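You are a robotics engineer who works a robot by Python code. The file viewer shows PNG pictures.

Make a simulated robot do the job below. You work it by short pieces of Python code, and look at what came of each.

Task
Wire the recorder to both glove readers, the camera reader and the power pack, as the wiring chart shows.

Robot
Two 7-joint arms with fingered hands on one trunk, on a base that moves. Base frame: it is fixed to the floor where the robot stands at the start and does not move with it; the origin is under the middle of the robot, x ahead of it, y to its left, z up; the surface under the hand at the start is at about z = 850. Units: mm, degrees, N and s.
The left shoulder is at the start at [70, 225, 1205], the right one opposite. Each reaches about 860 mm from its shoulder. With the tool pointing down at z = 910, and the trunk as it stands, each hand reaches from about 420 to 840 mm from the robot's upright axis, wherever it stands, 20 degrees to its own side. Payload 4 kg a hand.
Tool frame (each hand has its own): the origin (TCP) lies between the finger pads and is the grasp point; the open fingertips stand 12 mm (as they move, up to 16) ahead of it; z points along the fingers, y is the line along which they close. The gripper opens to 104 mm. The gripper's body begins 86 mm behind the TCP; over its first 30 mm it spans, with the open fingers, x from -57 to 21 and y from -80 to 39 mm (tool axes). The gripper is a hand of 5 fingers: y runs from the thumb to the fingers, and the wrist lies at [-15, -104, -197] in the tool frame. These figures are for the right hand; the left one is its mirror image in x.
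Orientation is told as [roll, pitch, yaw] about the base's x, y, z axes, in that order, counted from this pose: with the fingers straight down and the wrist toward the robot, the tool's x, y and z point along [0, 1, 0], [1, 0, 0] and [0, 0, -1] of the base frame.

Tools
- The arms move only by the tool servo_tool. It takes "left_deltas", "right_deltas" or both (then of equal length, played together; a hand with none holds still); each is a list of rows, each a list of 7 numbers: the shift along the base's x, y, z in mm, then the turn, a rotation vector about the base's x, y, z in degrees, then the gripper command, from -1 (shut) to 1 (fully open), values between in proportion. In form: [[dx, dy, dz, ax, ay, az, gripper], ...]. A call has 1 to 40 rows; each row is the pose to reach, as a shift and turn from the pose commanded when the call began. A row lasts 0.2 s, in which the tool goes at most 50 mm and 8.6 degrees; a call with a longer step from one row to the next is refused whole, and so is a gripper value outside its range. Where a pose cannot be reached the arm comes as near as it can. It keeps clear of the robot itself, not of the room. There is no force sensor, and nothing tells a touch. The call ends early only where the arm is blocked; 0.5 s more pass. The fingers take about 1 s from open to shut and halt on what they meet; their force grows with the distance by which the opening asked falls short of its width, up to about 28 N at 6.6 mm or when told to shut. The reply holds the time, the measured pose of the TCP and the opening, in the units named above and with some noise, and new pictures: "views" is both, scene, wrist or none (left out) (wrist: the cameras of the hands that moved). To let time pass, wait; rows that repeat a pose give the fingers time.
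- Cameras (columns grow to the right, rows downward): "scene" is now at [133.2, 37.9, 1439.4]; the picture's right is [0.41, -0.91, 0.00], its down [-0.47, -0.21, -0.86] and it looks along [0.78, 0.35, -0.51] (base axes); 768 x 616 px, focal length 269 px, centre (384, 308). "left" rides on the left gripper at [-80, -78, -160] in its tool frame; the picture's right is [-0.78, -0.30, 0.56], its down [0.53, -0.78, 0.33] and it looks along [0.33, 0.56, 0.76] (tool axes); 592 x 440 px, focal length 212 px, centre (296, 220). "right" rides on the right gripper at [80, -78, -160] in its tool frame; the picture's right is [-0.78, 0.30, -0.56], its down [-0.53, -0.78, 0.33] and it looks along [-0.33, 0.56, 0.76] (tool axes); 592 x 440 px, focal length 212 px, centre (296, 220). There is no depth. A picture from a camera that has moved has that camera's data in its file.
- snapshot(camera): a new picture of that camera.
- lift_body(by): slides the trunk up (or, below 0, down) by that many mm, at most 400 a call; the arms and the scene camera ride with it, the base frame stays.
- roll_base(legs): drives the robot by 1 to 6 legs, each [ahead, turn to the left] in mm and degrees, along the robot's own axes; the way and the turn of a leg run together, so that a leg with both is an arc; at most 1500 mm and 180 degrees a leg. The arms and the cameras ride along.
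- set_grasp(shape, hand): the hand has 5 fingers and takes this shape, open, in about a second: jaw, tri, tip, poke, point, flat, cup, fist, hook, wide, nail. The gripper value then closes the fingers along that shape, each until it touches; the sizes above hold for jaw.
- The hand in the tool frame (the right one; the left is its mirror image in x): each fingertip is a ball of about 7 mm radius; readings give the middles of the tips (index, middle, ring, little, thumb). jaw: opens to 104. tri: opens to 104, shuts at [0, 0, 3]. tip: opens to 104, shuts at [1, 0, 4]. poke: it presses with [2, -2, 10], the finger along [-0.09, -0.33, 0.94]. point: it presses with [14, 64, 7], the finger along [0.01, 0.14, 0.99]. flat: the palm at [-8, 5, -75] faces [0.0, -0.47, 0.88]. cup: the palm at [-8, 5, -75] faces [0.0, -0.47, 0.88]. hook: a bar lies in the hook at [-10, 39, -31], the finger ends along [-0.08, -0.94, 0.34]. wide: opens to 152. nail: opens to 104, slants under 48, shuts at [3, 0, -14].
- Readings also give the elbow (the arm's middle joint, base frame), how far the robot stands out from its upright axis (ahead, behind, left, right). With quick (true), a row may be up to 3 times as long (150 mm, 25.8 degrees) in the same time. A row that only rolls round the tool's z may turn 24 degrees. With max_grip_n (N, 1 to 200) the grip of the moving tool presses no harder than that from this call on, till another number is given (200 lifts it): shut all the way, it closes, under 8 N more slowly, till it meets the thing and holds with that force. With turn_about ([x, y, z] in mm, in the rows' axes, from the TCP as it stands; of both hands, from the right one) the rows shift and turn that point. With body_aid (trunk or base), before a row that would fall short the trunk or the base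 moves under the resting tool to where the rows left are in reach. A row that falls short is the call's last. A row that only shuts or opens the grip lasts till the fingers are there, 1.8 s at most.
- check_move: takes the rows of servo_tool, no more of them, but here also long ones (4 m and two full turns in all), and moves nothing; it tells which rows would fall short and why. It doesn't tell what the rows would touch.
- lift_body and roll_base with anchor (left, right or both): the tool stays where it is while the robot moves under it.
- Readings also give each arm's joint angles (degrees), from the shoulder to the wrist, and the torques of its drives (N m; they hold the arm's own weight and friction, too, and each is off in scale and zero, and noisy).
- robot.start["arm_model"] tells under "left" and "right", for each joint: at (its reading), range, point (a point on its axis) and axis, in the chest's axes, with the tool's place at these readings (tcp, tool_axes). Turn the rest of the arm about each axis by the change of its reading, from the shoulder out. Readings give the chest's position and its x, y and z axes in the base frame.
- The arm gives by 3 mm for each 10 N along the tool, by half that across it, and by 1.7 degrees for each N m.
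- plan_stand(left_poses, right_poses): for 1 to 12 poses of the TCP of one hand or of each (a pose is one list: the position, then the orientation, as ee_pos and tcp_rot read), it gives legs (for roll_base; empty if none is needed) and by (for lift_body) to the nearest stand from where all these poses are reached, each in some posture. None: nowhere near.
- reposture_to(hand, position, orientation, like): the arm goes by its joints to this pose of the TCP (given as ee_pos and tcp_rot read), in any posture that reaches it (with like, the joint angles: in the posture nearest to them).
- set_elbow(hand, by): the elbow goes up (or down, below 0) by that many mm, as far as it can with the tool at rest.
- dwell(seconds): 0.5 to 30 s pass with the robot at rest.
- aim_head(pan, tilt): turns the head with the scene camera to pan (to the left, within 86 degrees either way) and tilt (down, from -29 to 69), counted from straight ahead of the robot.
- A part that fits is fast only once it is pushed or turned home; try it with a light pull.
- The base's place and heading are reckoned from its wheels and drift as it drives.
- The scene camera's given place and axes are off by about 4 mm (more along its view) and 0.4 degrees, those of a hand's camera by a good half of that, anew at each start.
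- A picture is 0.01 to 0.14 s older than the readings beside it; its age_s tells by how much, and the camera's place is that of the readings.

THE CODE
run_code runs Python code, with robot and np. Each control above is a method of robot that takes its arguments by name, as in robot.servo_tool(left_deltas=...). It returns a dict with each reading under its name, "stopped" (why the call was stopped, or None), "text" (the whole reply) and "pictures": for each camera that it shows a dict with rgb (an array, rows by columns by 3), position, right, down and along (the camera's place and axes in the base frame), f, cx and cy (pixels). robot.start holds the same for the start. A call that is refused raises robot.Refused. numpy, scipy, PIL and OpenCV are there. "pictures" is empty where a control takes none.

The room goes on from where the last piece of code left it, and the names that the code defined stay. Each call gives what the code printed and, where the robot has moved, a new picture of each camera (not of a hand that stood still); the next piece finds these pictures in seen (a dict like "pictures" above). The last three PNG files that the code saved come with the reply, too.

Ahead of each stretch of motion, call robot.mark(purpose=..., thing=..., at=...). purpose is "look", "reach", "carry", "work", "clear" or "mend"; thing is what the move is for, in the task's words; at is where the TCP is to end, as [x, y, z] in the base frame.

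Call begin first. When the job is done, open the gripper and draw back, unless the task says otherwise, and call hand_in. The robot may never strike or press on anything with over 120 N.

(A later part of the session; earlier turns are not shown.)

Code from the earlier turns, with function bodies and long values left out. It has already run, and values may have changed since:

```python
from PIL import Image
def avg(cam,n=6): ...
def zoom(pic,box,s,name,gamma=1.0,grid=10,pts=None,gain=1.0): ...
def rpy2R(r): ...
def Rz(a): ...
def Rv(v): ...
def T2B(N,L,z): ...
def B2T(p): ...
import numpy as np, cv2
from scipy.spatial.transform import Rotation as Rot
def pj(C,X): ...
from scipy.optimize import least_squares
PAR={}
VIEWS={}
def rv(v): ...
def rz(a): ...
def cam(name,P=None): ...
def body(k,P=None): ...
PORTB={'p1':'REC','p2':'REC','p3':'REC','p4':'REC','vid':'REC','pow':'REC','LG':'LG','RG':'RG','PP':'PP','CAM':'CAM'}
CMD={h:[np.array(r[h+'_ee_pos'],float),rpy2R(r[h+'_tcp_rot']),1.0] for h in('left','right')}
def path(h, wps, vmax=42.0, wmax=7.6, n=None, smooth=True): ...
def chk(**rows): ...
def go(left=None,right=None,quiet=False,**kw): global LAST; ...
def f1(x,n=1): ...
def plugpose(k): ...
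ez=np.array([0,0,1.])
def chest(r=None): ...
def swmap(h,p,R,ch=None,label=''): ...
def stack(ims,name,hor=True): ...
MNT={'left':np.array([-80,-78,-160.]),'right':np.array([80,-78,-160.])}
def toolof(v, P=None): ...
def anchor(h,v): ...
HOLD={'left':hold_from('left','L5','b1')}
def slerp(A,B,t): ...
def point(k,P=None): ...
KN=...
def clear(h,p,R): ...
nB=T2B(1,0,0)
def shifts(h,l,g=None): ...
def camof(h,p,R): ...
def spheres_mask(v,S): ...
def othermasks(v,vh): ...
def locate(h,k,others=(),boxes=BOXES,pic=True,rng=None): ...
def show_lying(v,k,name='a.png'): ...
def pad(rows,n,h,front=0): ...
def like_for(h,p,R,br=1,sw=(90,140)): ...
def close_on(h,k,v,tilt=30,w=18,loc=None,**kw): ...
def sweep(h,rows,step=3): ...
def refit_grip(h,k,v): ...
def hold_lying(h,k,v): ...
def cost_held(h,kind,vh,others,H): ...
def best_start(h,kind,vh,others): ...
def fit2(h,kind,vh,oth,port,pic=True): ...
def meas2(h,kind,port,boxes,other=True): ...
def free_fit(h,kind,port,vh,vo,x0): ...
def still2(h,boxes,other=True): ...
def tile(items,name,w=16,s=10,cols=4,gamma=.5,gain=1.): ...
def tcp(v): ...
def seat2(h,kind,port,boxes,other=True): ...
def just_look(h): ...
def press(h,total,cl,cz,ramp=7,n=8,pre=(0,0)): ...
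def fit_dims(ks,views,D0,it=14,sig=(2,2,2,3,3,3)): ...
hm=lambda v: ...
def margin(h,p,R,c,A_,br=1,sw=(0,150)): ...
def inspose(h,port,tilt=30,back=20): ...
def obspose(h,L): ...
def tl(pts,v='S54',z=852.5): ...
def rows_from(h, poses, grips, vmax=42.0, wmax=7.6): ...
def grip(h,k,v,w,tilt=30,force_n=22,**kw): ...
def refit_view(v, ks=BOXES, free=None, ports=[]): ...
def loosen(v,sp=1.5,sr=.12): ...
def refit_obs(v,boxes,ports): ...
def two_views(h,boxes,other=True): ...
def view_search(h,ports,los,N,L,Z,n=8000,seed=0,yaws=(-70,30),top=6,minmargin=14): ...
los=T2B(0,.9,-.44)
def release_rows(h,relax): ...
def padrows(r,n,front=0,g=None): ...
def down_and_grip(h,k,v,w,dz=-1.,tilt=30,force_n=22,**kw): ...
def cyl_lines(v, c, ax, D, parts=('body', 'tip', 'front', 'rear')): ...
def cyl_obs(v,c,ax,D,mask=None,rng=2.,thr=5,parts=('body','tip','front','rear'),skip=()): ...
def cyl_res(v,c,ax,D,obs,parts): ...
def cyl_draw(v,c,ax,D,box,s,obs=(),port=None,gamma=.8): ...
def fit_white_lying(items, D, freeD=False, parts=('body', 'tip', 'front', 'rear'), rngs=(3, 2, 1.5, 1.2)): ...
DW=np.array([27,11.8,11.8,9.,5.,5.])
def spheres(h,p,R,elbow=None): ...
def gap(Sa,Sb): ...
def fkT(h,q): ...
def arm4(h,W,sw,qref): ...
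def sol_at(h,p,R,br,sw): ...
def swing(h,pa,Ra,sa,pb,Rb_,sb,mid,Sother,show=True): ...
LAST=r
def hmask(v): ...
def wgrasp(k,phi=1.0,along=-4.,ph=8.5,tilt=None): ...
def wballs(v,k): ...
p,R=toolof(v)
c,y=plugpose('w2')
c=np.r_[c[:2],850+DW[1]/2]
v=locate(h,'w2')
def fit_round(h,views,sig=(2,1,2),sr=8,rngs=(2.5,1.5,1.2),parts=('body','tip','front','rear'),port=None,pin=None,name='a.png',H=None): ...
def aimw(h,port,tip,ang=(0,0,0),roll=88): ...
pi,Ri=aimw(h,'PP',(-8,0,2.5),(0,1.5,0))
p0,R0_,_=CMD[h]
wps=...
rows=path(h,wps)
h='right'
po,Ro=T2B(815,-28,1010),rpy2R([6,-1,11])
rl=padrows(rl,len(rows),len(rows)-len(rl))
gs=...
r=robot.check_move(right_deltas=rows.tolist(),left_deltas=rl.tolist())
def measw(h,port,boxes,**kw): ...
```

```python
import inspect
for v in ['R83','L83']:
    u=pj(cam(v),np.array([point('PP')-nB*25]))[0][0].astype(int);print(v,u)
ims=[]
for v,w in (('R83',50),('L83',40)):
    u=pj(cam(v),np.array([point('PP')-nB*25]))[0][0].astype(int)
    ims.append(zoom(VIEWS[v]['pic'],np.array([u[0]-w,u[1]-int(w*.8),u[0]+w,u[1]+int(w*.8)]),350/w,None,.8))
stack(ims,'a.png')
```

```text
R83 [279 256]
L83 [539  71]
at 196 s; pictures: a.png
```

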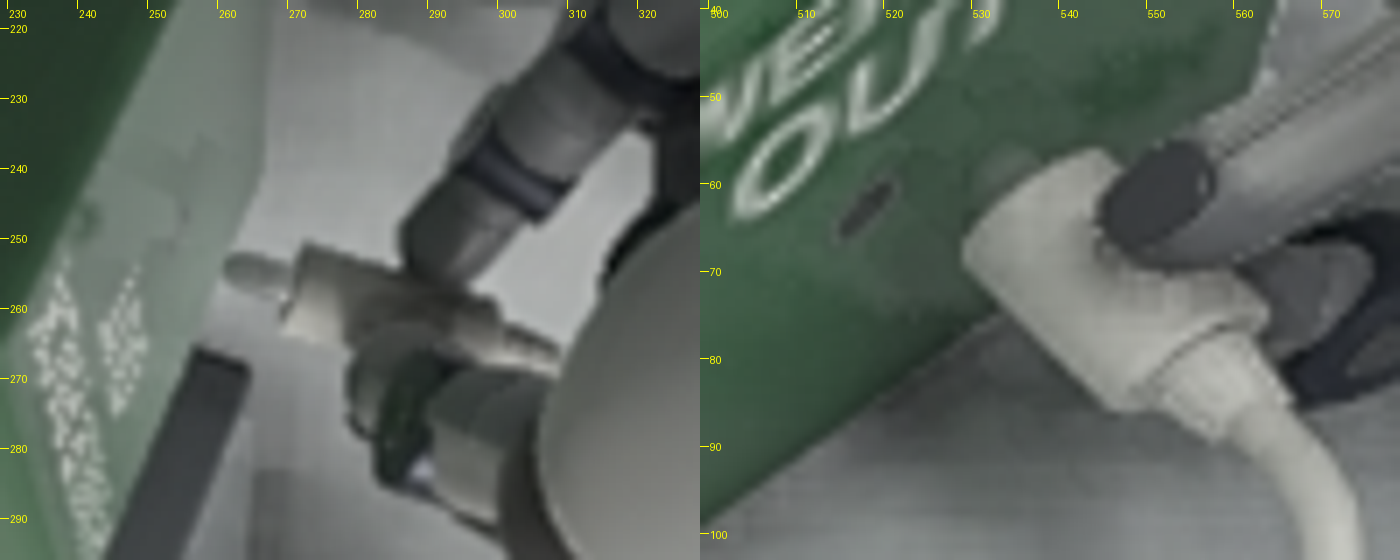

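```python
H0=(HOLD['right'][0].copy(),HOLD['right'][1].copy())
vh,vo='R83','L83';mh=hmask(vh);mo=othermasks(vo,vh)[1]
p,R=toolof(vh);c0=p+R@H0[0];Rp0=R@H0[1]
res=[]
for yaw in (-8,-14,-20,-26):
    Rp=rz(yaw+3)@Rp0 if False else Rv([0,0,yaw+3])@Rp0
    H=(H0[0],R.T@Rp)
    print('start',yaw);d,a=fit_round('right',[(vh,mh),(vo,mo)],sig=(3,3,3),sr=20,rngs=(3.5,2.5,1.5,1.2),port='PP',H=H,name=f'm{-yaw}.png')
    res.append((HOLD['right'][0].copy(),HOLD['right'][1].copy()))
```

```text
start -8
 x [-0.02, -0.10, -0.65, -4.24, 3.53] n [27, 22] median px 0.19 balls in plug frame [-4.5, -9.8, 7.4, -3.3, 11.1, 6.4] plug in tool [2.1, -1.3, 10.2]
 tip rel. PP: N,L,z [-8.82, -4.62, 5.12] turn about L,z [-6.7, -12.1]
start -14
 x [-0.07, -0.12, -0.64, 1.78, 3.89] n [27, 22] median px 0.21 balls in plug frame [-4.5, -9.9, 7.3, -3.3, 11.1, 6.5] plug in tool [2.1, -1.3, 10.2]
 tip rel. PP: N,L,z [-8.81, -4.61, 5.16] turn about L,z [-6.8, -12.0]
start -20
 x [-0.15, -0.11, -0.63, 7.69, 4.06] n [27, 22] median px 0.2 balls in plug frame [-4.5, -9.9, 7.2, -3.3, 11.0, 6.6] plug in tool [2.1, -1.3, 10.2]
 tip rel. PP: N,L,z [-8.82, -4.62, 5.15] turn about L,z [-6.8, -12.1]
start -26
 x [-0.34, 0.15, -0.47, 8.83, 5.56] n [26, 21] median px 0.28 balls in plug frame [-3.9, -10.2, 7.3, -2.4, 10.7, 6.9] plug in tool [1.9, -1.6, 10.0]
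 tip rel. PP: N,L,z [-9.55, -6.46, 5.95] turn about L,z [-8.2, -16.8]
at 196 s; pictures: m14.png, m20.png, m26.png
```

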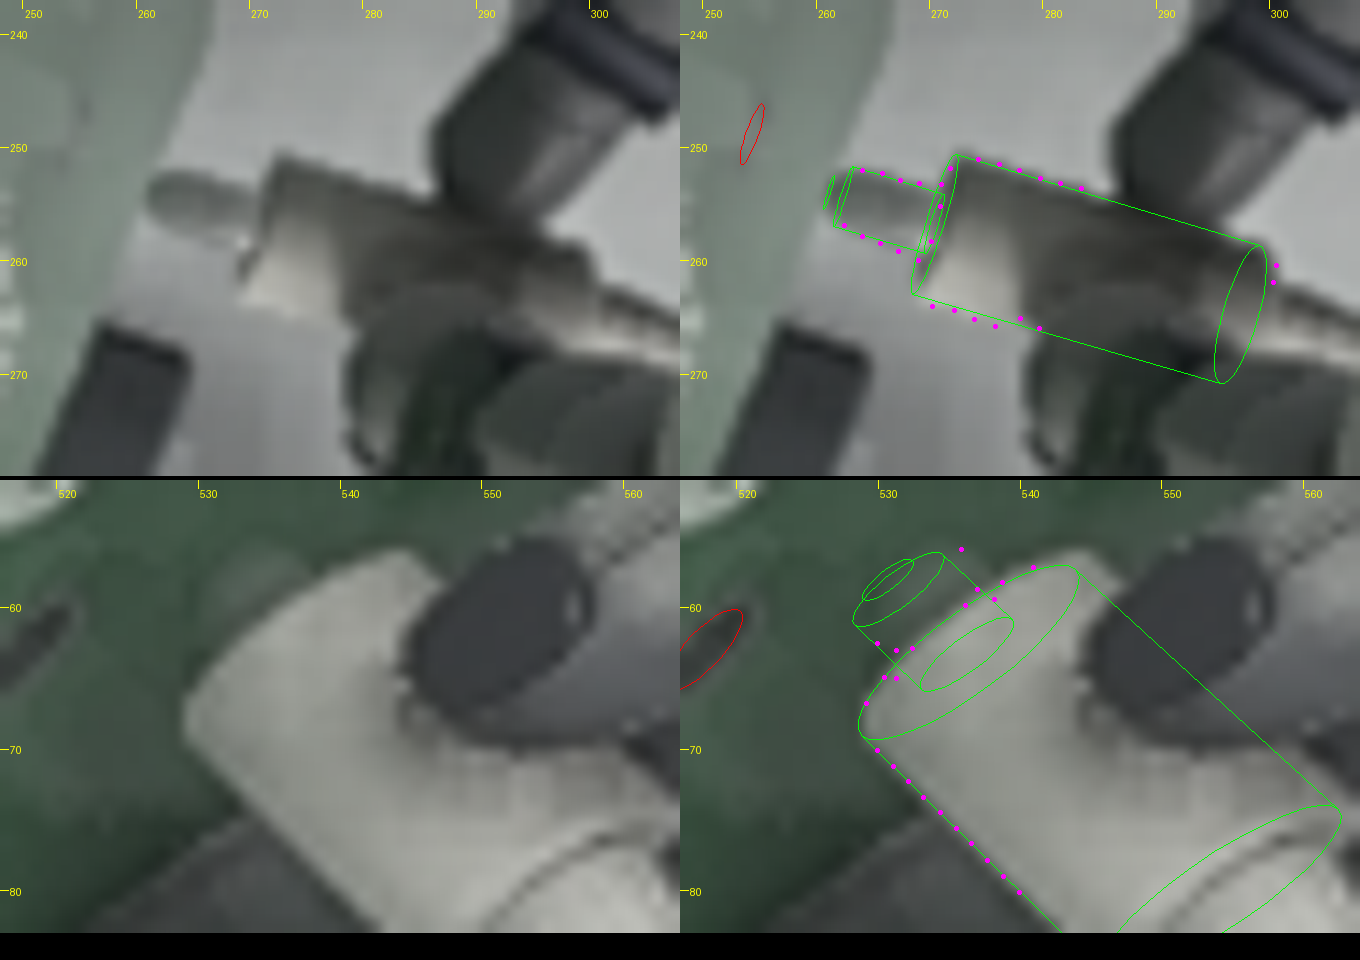

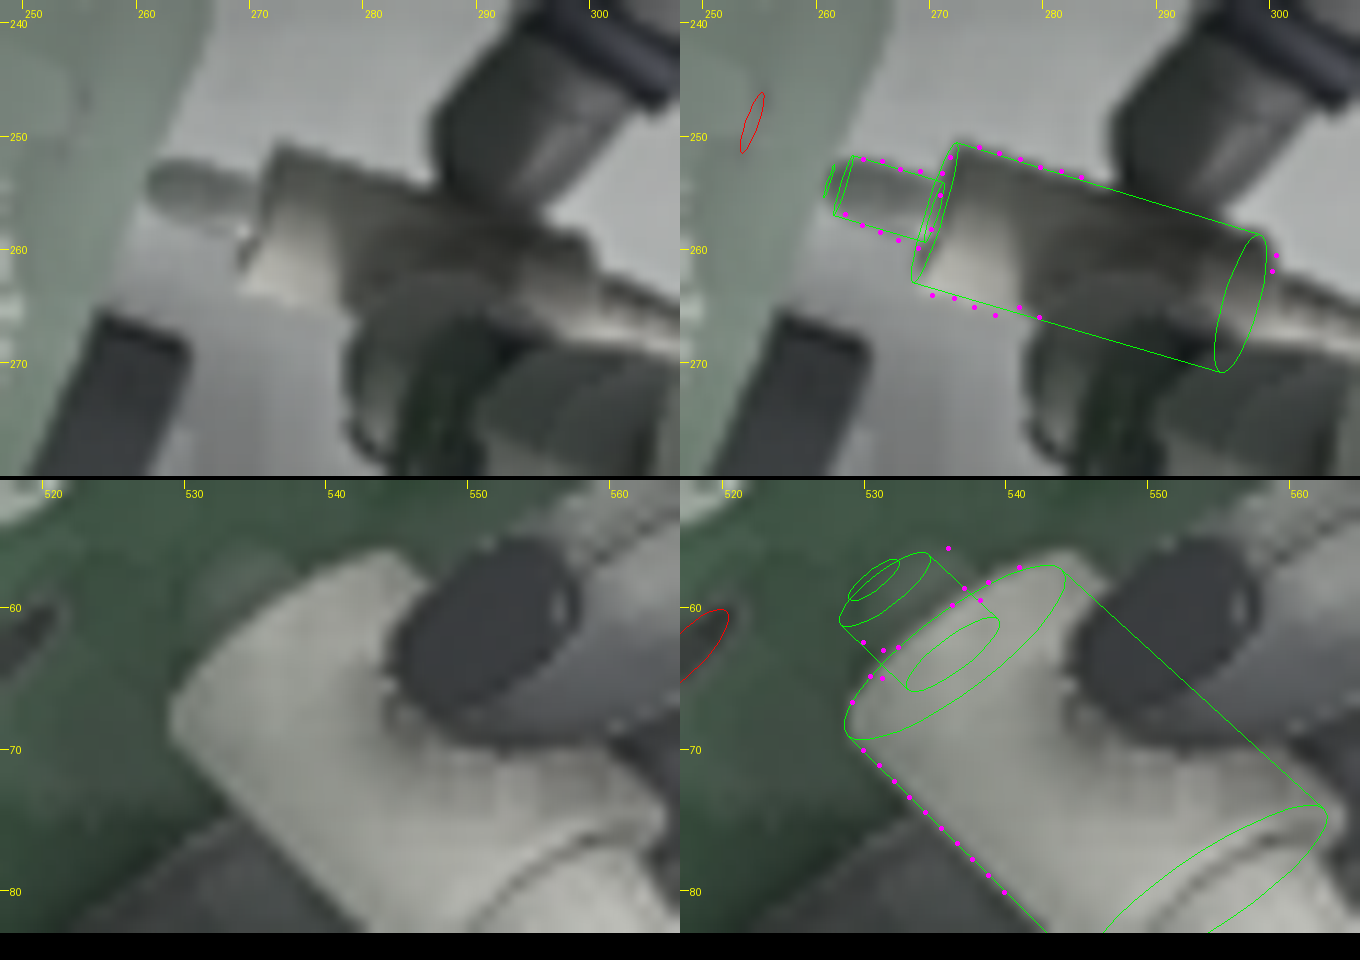

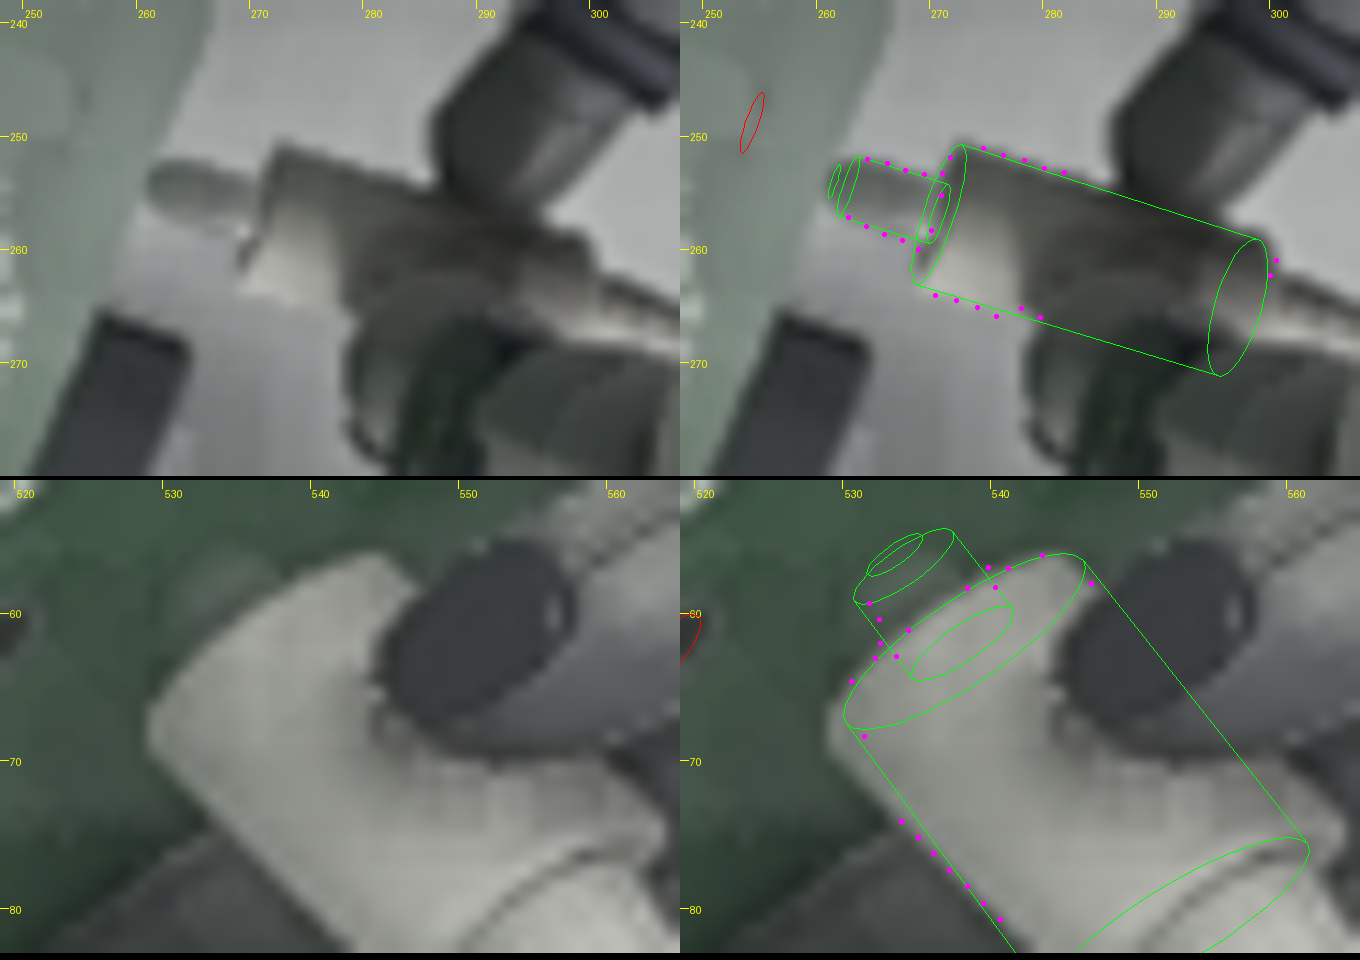

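```python
def fit_round2(h,views,sig=(3,3,3),sr=15,rngs=(2.5,1.5,1.2),parts=None,port=None,name='a.png',H=None,sD=(.001,.001,.001),store=True,grip=None):
    vh=views[0][0];p,R=toolof(vh);ch_,Rh=H or HOLD[h];c=p+R@ch_;Rp=R@Rh;x=np.zeros(8);tips=VIEWS[vh]['tips'][[0,4]]@R.T+p
    parts=parts or [('body','tip','front','rear')]+[('body','front','rear')]*(len(views)-1)
    def un(x):
        D=DW.copy();D[0]+=x[5];D[1]+=x[6];D[2]+=x[6];D[3]+=x[7];return c+Rp@x[:3],Rp@rv([0,x[3],x[4]]),D
    for rg in rngs:
        cc,RR,D=un(x);O=[(v,cyl_obs(v,cc,RR[:,0],D,m,rg,parts=pa),pa) for (v,m),pa in zip(views,parts)]
        def f(x):
            cc,RR,D=un(x);return np.r_[np.concatenate([cyl_res(v,cc,RR[:,0],D,o,pa) for v,o,pa in O if o])/.3,x[:3]/sig,x[3:5]/sr,x[5:]/np.array(sD)]
        r=least_squares(f,x,loss='cauchy',f_scale=1.5);x=r.x
    cc,RR,D=un(x);ax=RR[:,0]
    if store: HOLD[h]=(R.T@(cc-p),R.T@RR)
    print(' x',f1(x,2),'n',[len(o) for _,o,_ in O],'median px',round(np.median(np.abs(r.fun))*.3,2),'balls in plug frame',f1((tips-cc)@RR),'plug in tool',f1(R.T@(cc-p)))
    d=a=None
    if port:
        Rb=body(PORTB[port])[1];d=Rb.T@(cc+ax*(D[0]/2+D[3])-point(port));u=Rb.T@ax;a=np.degrees([0,-np.arcsin(u[2]),np.arcsin(u[1])]);print(f' tip rel. {port}: N,L,z',f1(d,2),'turn about L,z',f1(a[1:]))
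    W=Image.new('RGB',(1360,520*len(O)))
    for i,(v,o,_) in enumerate(O):
        u=pj(cam(v),np.array([cc+ax*7,cc+ax*34,cc-ax*20]))[0];w=int(max(np.abs(u[1:]-u[0]).max()*1.25,14));m=u[0].astype(int);bx=np.array([m[0]-w,m[1]-int(w*.76),m[0]+w,m[1]+int(w*.76)])
        W.paste(zoom(VIEWS[v]['pic'],bx,340/w,None,.8),(0,520*i));W.paste(cyl_draw(v,cc,ax,D,bx,340/w,o,port),(680,520*i))
    W.save(name);return d,a,D
def tipmask(vo,vh,r=7.2):
    p,R=toolof(vh);ti,tt=VIEWS[vh]['tips'][[0,4]]
    th=[(p+R@(tt+np.array([0,-14,-22])*s),r+1.5*min(s,1)) for s in np.arange(0,2.1,.2)]
    return spheres_mask(vo,th)
mo2=tipmask('L83','R83')
d,a,Dn=fit_round2('right',[('R83',mh),('L83',mo2)],H=res[1],port='PP',sD=(2,2,2));print(Dn)
im=VIEWS['L83']['pic']['rgb'].copy();im[mo2]=(im[mo2]*.6+np.array([100,0,0])).astype(np.uint8)
zoom({'rgb':im,'f32':im.astype(np.float32)},np.array([500,40,580,100]),9,'b.png');
```

```text
x [-0.45, 0.41, 0.25, -0.49, -0.69, 0.77, 0.75, 0.08] n [25, 29] median px 0.08 balls in plug frame [-3.9, -10.3, 7.1, -2.9, 10.6, 6.3] plug in tool [1.7, -1.7, 9.8]
 tip rel. PP: N,L,z [-8.90, -5.04, 5.31] turn about L,z [-6.2, -12.6]
[27.8 12.5 12.5  9.1  5.   5. ]
at 196 s; pictures: a.png, b.png
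```

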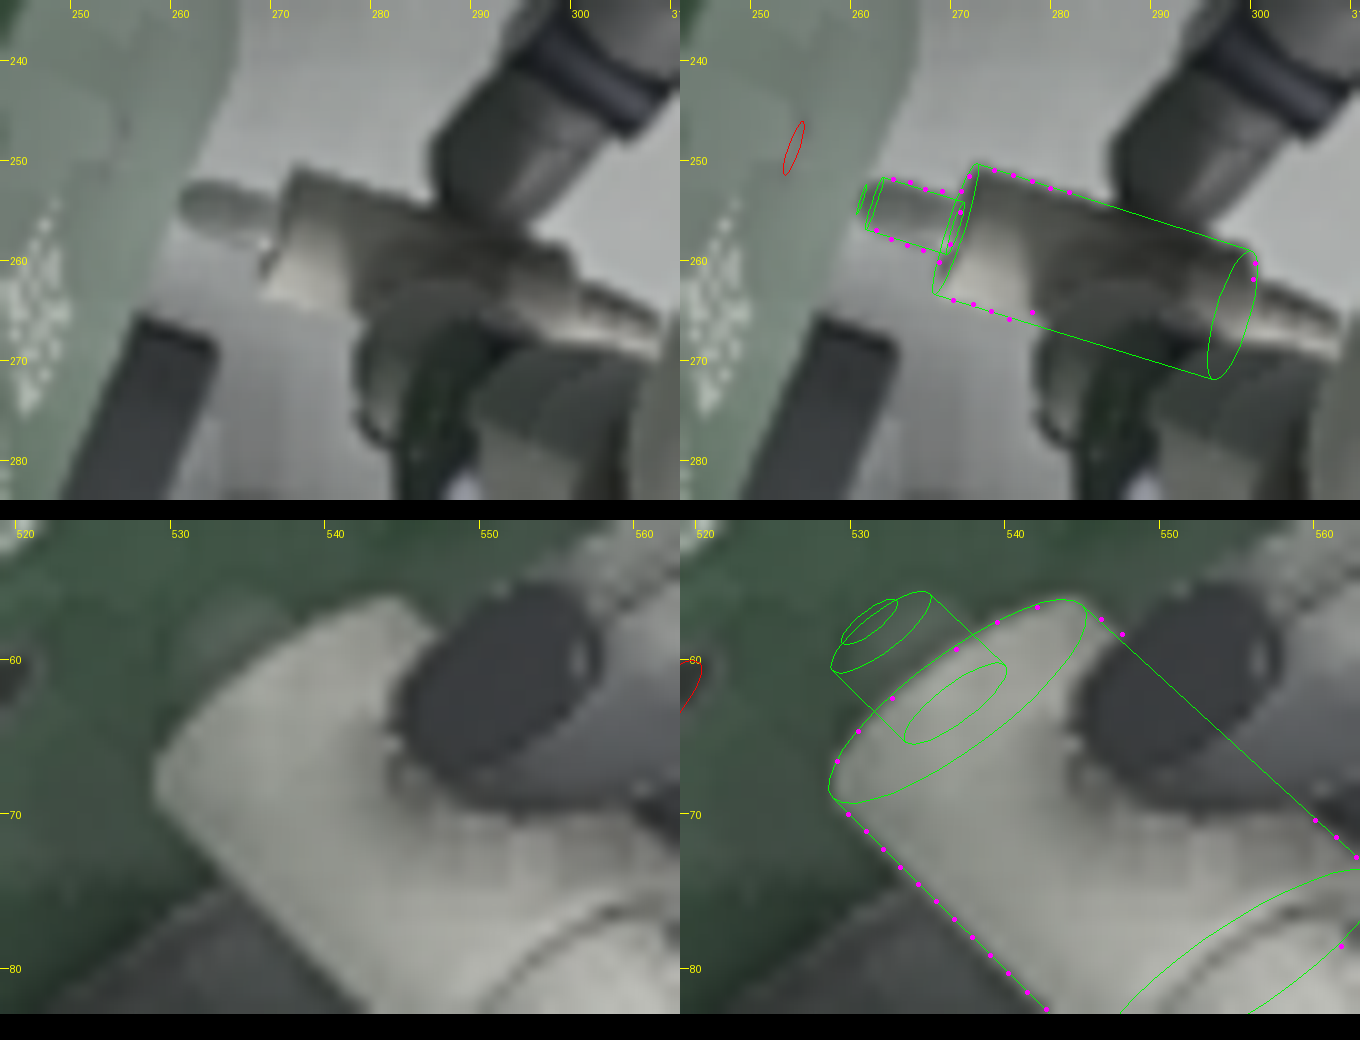

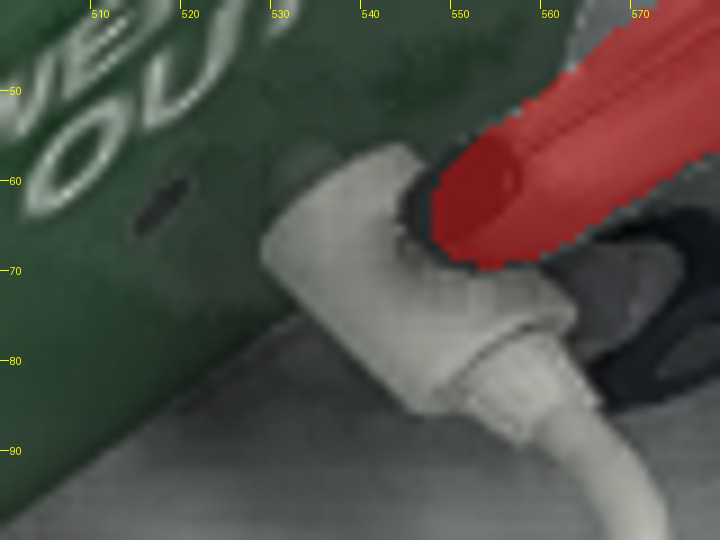

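```python
DW=np.array([27.8,12.5,12.5,9.1,5.,5.])
d,a,Dn=fit_round2('right',[('R83',mh),('L83',mo2)],port='PP')
p,R=toolof('R83');print('now',f1(B2T(p)),[f1(B2T(R[:,i]),2) for i in range(3)]);clear('right',p,R)
print('KN',KN, MNT['right'])
for roll in (88,):
  for ang in ((0,0,0),(0,-2,-3),(0,-3,-5)):
    p2,R2=aimw('right','PP',(-3,0,0),ang,roll);print(ang,f1(B2T(p2)),[f1(B2T(R2[:,i]),2) for i in range(3)],'turn',f1(B2T(Rot.from_matrix(R2@R.T).as_rotvec(degrees=True))));clear('right',p2,R2)
for k in ['REC','PP','CAM']:
    b=body(k);print(k,f1(B2T(b[0])),[x for x in b[2:]], PAR.get(k), PAR.get('b_'+k))
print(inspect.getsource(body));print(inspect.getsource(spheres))
```

```text
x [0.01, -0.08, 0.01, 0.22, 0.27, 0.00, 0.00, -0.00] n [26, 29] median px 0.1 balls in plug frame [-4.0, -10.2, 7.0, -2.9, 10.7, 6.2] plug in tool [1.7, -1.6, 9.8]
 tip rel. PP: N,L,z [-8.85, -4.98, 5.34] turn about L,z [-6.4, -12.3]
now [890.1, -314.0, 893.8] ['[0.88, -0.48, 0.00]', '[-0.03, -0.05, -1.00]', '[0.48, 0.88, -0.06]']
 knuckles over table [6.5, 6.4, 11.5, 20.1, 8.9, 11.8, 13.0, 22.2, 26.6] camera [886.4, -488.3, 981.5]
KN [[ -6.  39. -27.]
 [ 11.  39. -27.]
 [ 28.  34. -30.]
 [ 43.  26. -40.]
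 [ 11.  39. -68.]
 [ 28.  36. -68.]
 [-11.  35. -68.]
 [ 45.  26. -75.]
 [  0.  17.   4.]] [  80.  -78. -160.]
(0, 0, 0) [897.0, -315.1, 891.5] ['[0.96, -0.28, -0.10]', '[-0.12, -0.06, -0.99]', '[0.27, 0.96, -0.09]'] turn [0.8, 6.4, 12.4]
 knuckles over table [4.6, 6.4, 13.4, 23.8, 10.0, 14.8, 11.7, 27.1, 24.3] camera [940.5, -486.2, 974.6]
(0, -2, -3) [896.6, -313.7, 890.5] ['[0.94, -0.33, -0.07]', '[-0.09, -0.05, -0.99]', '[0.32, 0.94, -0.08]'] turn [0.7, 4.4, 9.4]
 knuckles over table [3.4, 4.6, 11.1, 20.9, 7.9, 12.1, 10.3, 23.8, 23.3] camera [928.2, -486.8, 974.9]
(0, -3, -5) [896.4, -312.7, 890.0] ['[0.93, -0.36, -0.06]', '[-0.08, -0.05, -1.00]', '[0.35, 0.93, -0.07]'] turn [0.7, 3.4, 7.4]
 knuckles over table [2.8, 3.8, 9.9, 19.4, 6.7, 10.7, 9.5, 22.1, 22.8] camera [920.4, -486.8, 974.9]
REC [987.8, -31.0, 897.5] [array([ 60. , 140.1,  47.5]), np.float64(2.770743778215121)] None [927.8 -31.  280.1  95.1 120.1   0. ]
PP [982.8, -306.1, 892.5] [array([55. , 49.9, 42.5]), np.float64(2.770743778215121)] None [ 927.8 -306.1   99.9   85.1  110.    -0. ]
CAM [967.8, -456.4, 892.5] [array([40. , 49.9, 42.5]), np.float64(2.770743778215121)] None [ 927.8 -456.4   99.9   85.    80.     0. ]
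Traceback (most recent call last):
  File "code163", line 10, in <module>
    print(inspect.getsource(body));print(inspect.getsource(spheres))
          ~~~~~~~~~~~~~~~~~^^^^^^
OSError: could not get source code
at 196 s; pictures: a.png
```

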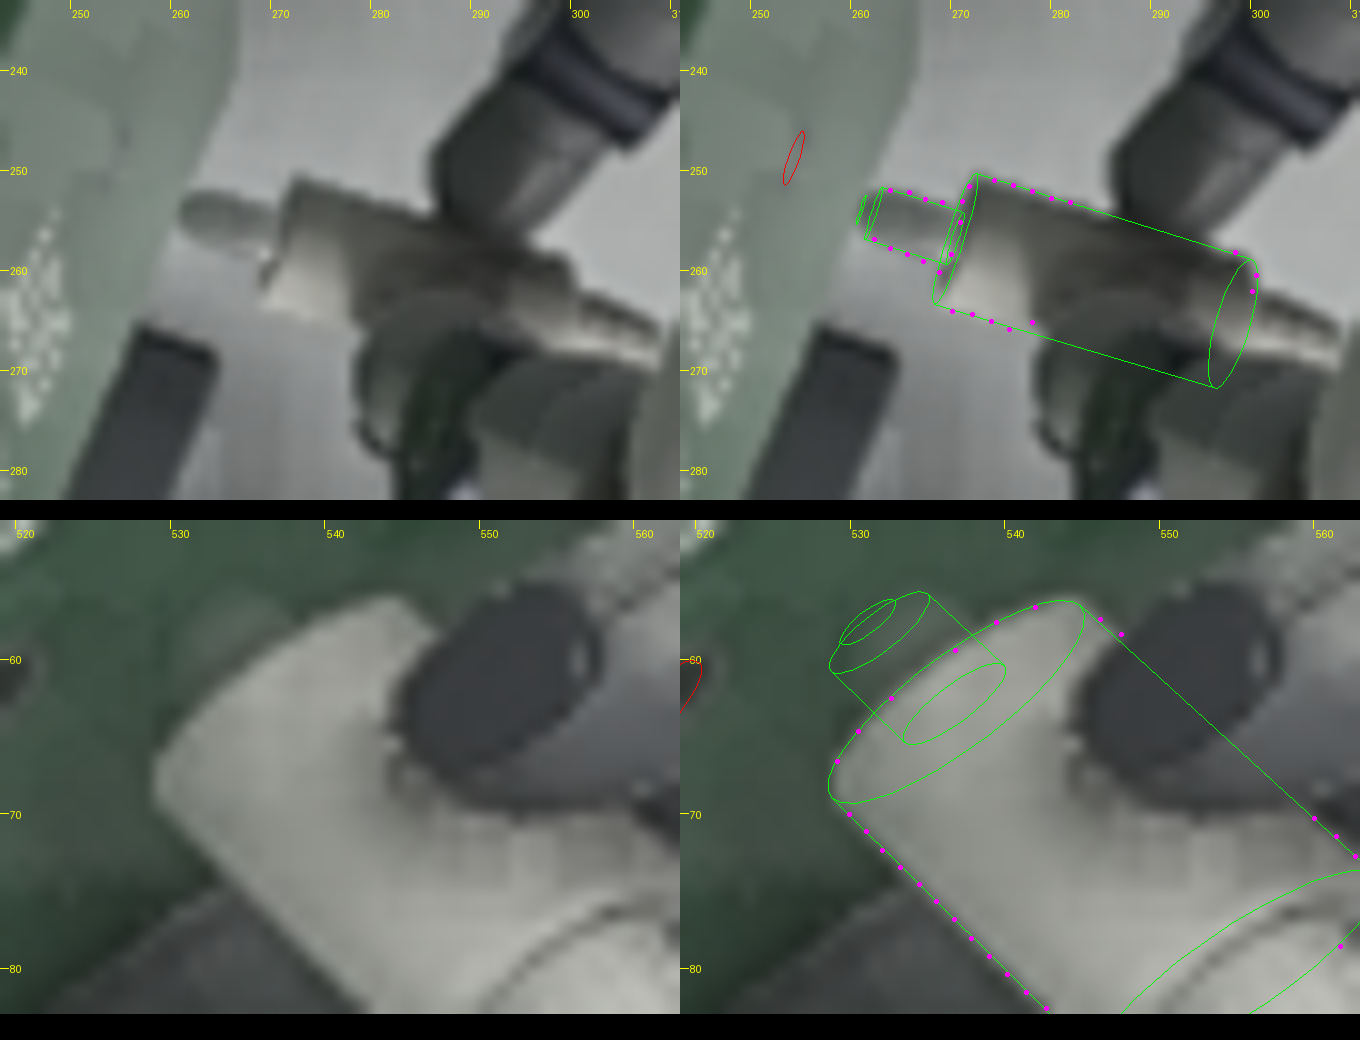

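```python
s=avg('scene',4)
zoom(s,np.array([300,250,760,560]),3,'a.png',.8,grid=50)
zoom(VIEWS['L83']['pic'],np.array([0,0,592,440]),2.2,'b.png',.8,grid=50)
zoom(VIEWS['R83']['pic'],np.array([0,0,592,440]),2.2,'c.png',.8,grid=50)
for roll in (86,84):
    p2,R2=aimw('right','PP',(-3,0,0),(0,0,0),roll);print(roll,f1(B2T(p2)),[f1(B2T(R2[:,i]),2) for i in range(3)]);clear('right',p2,R2)
```

```text
86 [897.0, -315.1, 891.8] ['[0.96, -0.28, -0.09]', '[-0.12, -0.09, -0.99]', '[0.27, 0.96, -0.12]']
 knuckles over table [6.0, 7.6, 14.5, 25.1, 12.6, 17.2, 14.5, 29.6, 24.5] camera [940.5, -483.2, 980.8]
84 [897.0, -315.1, 892.1] ['[0.96, -0.28, -0.09]', '[-0.12, -0.13, -0.98]', '[0.27, 0.95, -0.16]']
 knuckles over table [7.4, 8.9, 15.7, 26.4, 15.2, 19.6, 17.3, 32.0, 24.7] camera [940.5, -480.0, 987.0]
at 196 s; pictures: a.png, b.png, c.png
```

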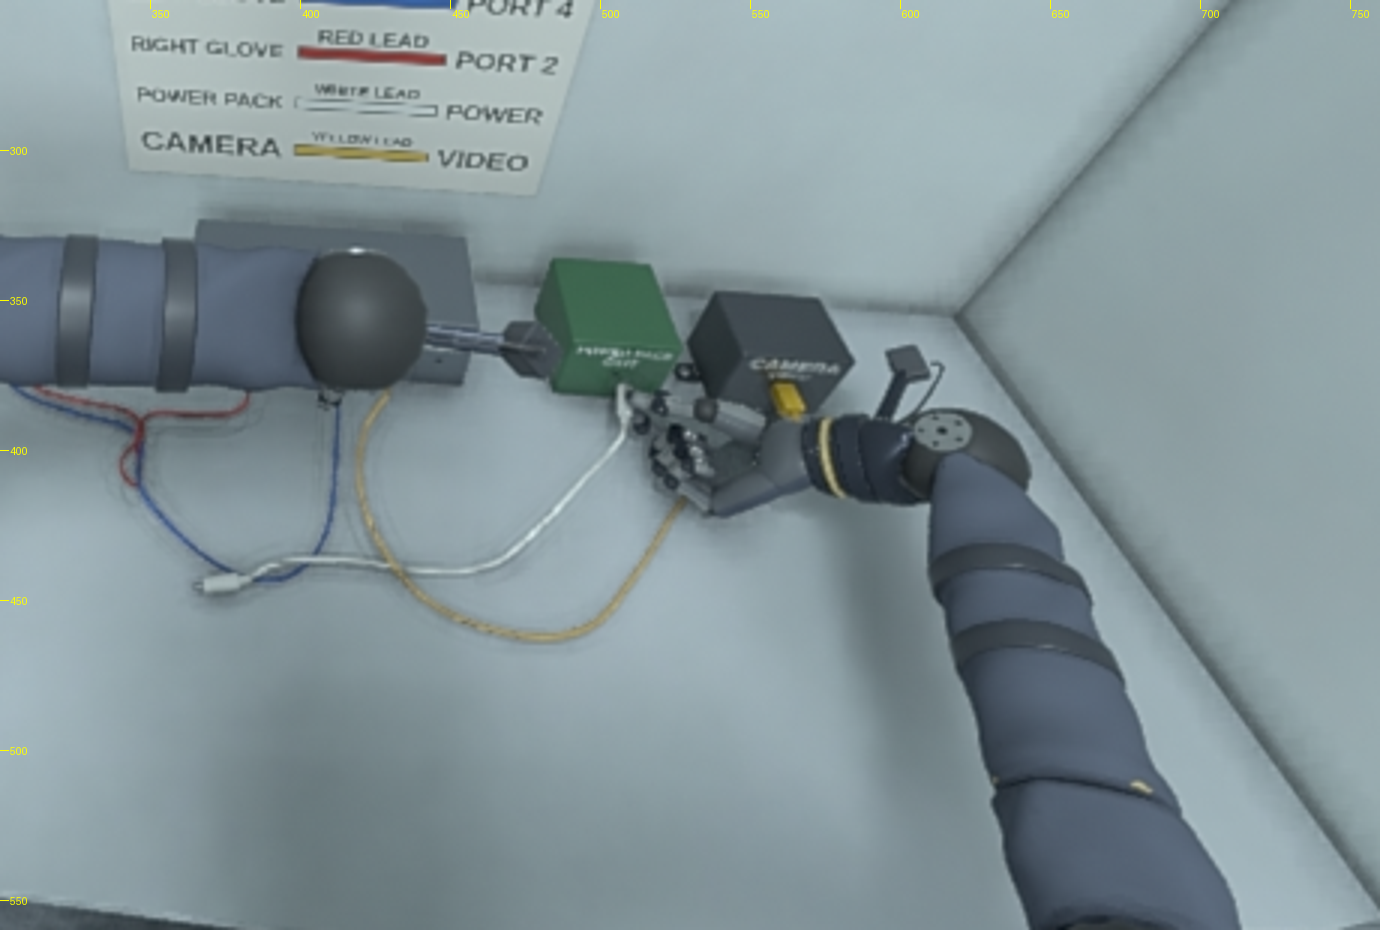

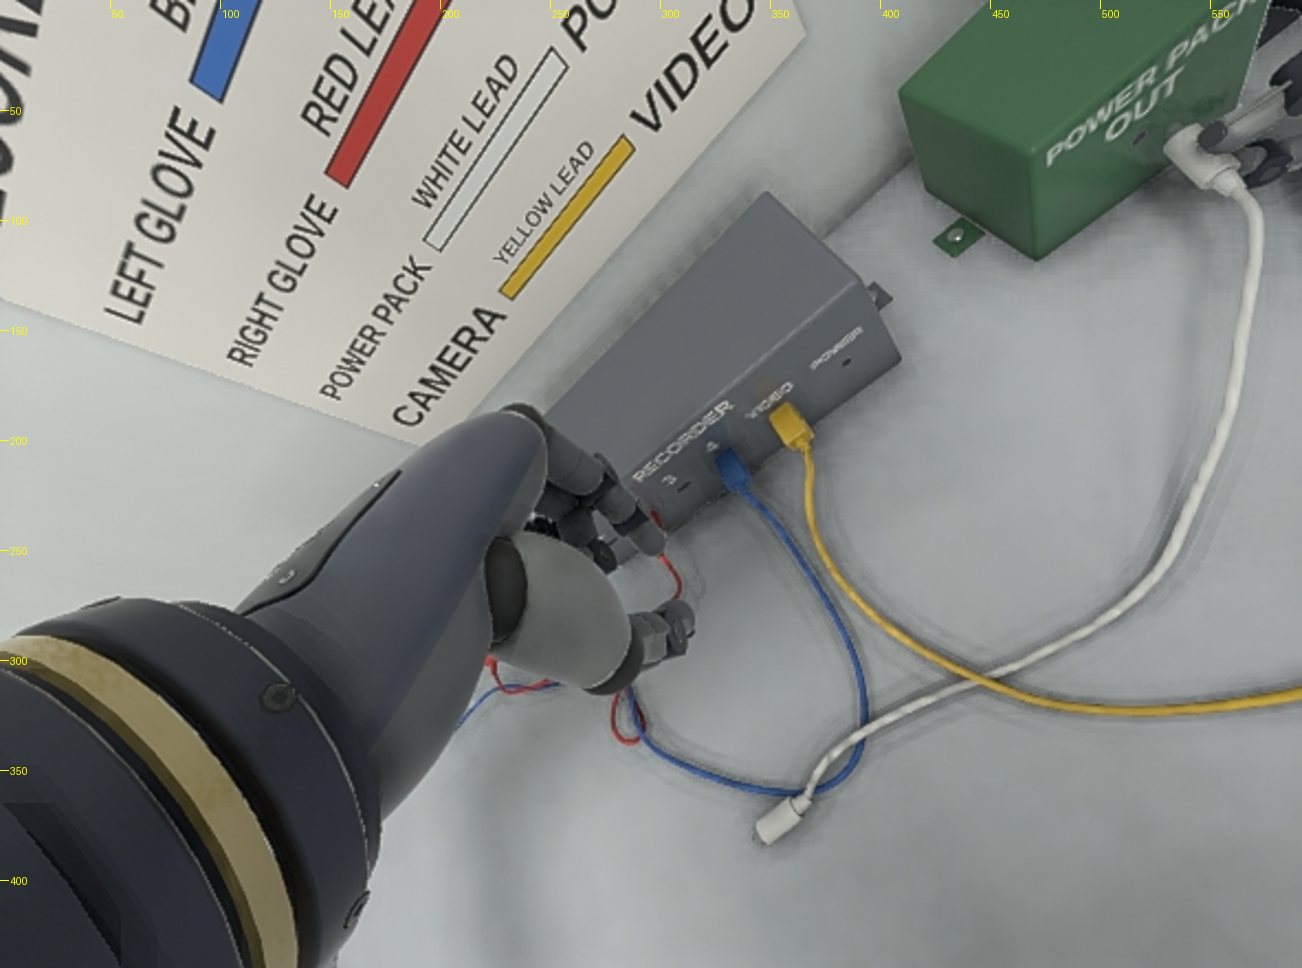

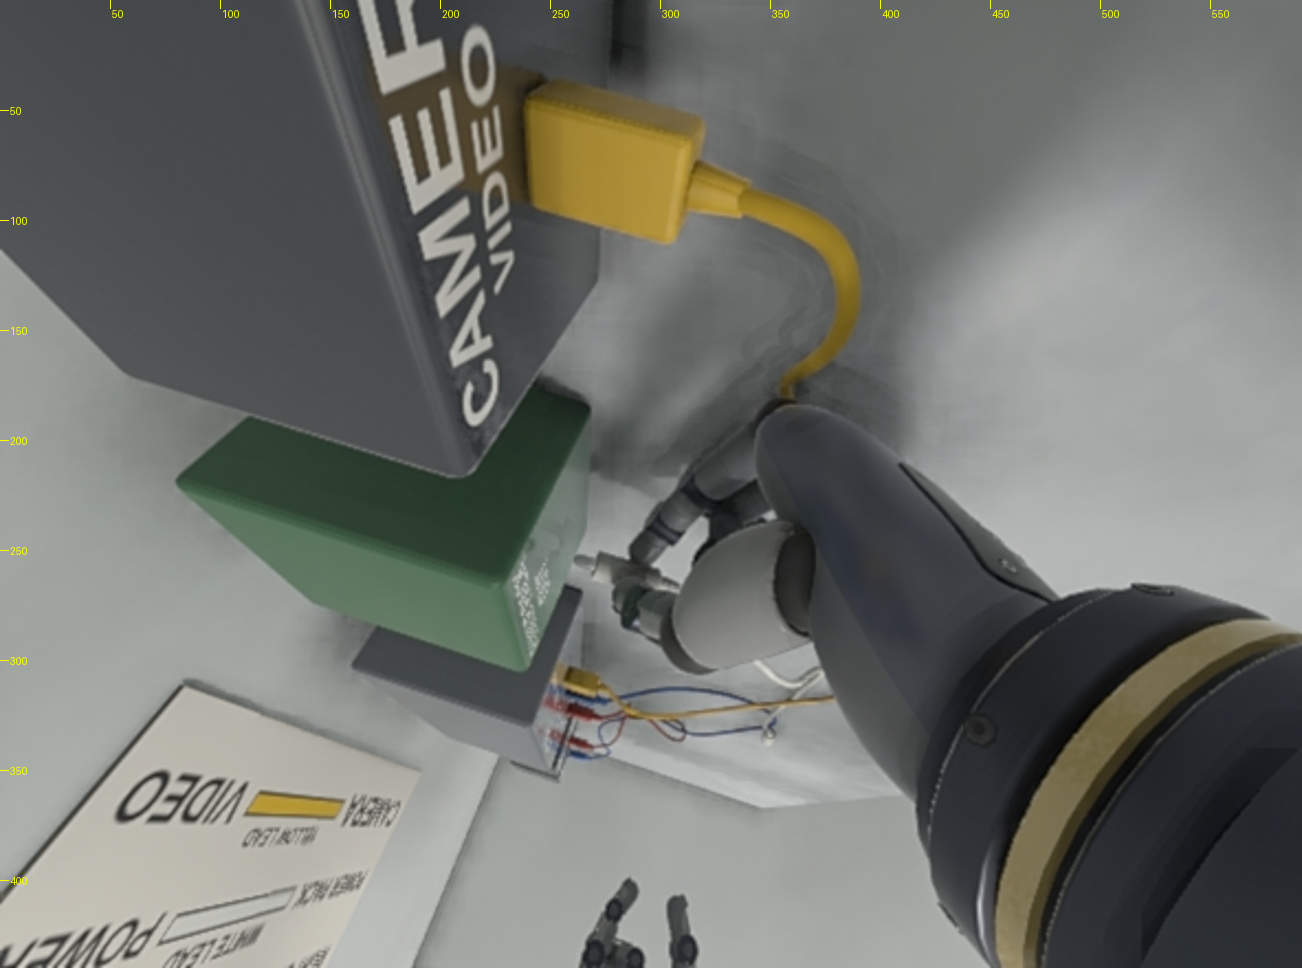

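```python
anchor('right','R83')
ROLLW=85
p2,R2=aimw('right','PP',(-3,0,0),(0,0,0),ROLLW)
rows=path('right',[(p2,R2,None)],vmax=4,wmax=4);print(len(rows));chk(right_deltas=rows)
robot.mark(purpose='carry',thing='white lead: plug to the POWER PACK socket',at=p2.tolist())
go(right=rows)
def measw2(h,port,boxes,**kw):
    vh,vo=two_views(h,boxes);print(' TCP',f1(B2T(toolof(vh)[0]),2))
    return (vh,vo)+fit_round2(h,[(vh,hmask(vh)),(vo,tipmask(vo,vh,7.8))],port=port,**kw)[:2]
vh,vo,d,a=measw2('right','PP',['PP','CAM','REC'])
```

```text
anchor shift [-1.12, -2.78, -0.32] [-0.01, -0.54, -0.38]
6
Traceback (most recent call last):
  File "code165", line 4, in <module>
    rows=path('right',[(p2,R2,None)],vmax=4,wmax=4);print(len(rows));chk(right_deltas=rows)
                                                                     ~~~^^^^^^^^^^^^^^^^^^^
  File "code12", line 29, in chk
    r=robot.check_move(**{h+'_deltas':np.array(v).tolist() for h,v in rows.items()});print(r['text']);return r
Refused: give rows for one hand, or as many for the one as for the other
at 196 s; pictures: none, as the robot has not moved
```

```python
chk(right=rows)
robot.mark(purpose='carry',thing='white lead: plug to the POWER PACK socket',at=p2.tolist())
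go(right=rows)
def measw2(h,port,boxes,**kw):
    vh,vo=two_views(h,boxes);print(' TCP',f1(B2T(toolof(vh)[0]),2))
    return (vh,vo)+fit_round2(h,[(vh,hmask(vh)),(vo,tipmask(vo,vh,7.8))],port=port,**kw)[:2]
vh,vo,d,a=measw2('right','PP',['PP','CAM','REC'])
```

```text
every row is in reach
right fingertips at the last pose, as now bent (base frame): [[942.0, -126.0, 882.0], [930.0, -180.0, 904.0], [914.0, -185.0, 908.0], [903.0, -190.0, 911.0], [944.0, -124.0, 903.0]]
right t 197.6 pos [941.8, -128.3, 891.7] T [897.8, -312.0, 891.7] rot [-34.0, 80.0, -128.3] dev(T) [0.8, 3.1, -0.2] [-0.2, 0.5, 0.3] gap 0.1
   q [9.9, 37.0, 16.9, 62.6, 76.3, -89.2, 93.4] tq [9.35, 13.12, 3.8, 6.22, 0.99, -0.01, -0.03] tips [1.2, 7.9, 5.4] [-0.3, -8.8, 3.6] chest z 1312.4
n 98 median 0.35 >3: 1 step 0.0
v_R84 0.03 -0.09 -0.14 -1.16 -2.21 0.04 +- 0.03 0.08 0.04 0.20 0.16 0.14
L84 pow [-0.01, -0.02] [0.06, 0.06] [-72.1, 22.0]
n 92 median 0.21 >3: 1 step 0.008
v_L84 -0.01 -0.06 -0.02 0.21 -0.49 0.97 +- 0.07 0.10 0.06 0.46 0.49 0.62
 true-cmd [-0.04, 0.42, 0.19]
 TCP [896.99, -314.71, 892.13]
 x [-1.66, -1.06, -0.24, 5.86, 21.26, 0.00, -0.00, 0.00] n [0, 10] median px 0.19 balls in plug frame [-4.4, -7.0, 4.2, 1.7, 8.7, 5.5] plug in tool [0.2, -0.3, 9.6]
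 tip rel. PP: N,L,z [-6.35, 3.59, 7.10] turn about L,z [-20.4, 7.5]
at 198 s; pictures: scene, right, a.png
```

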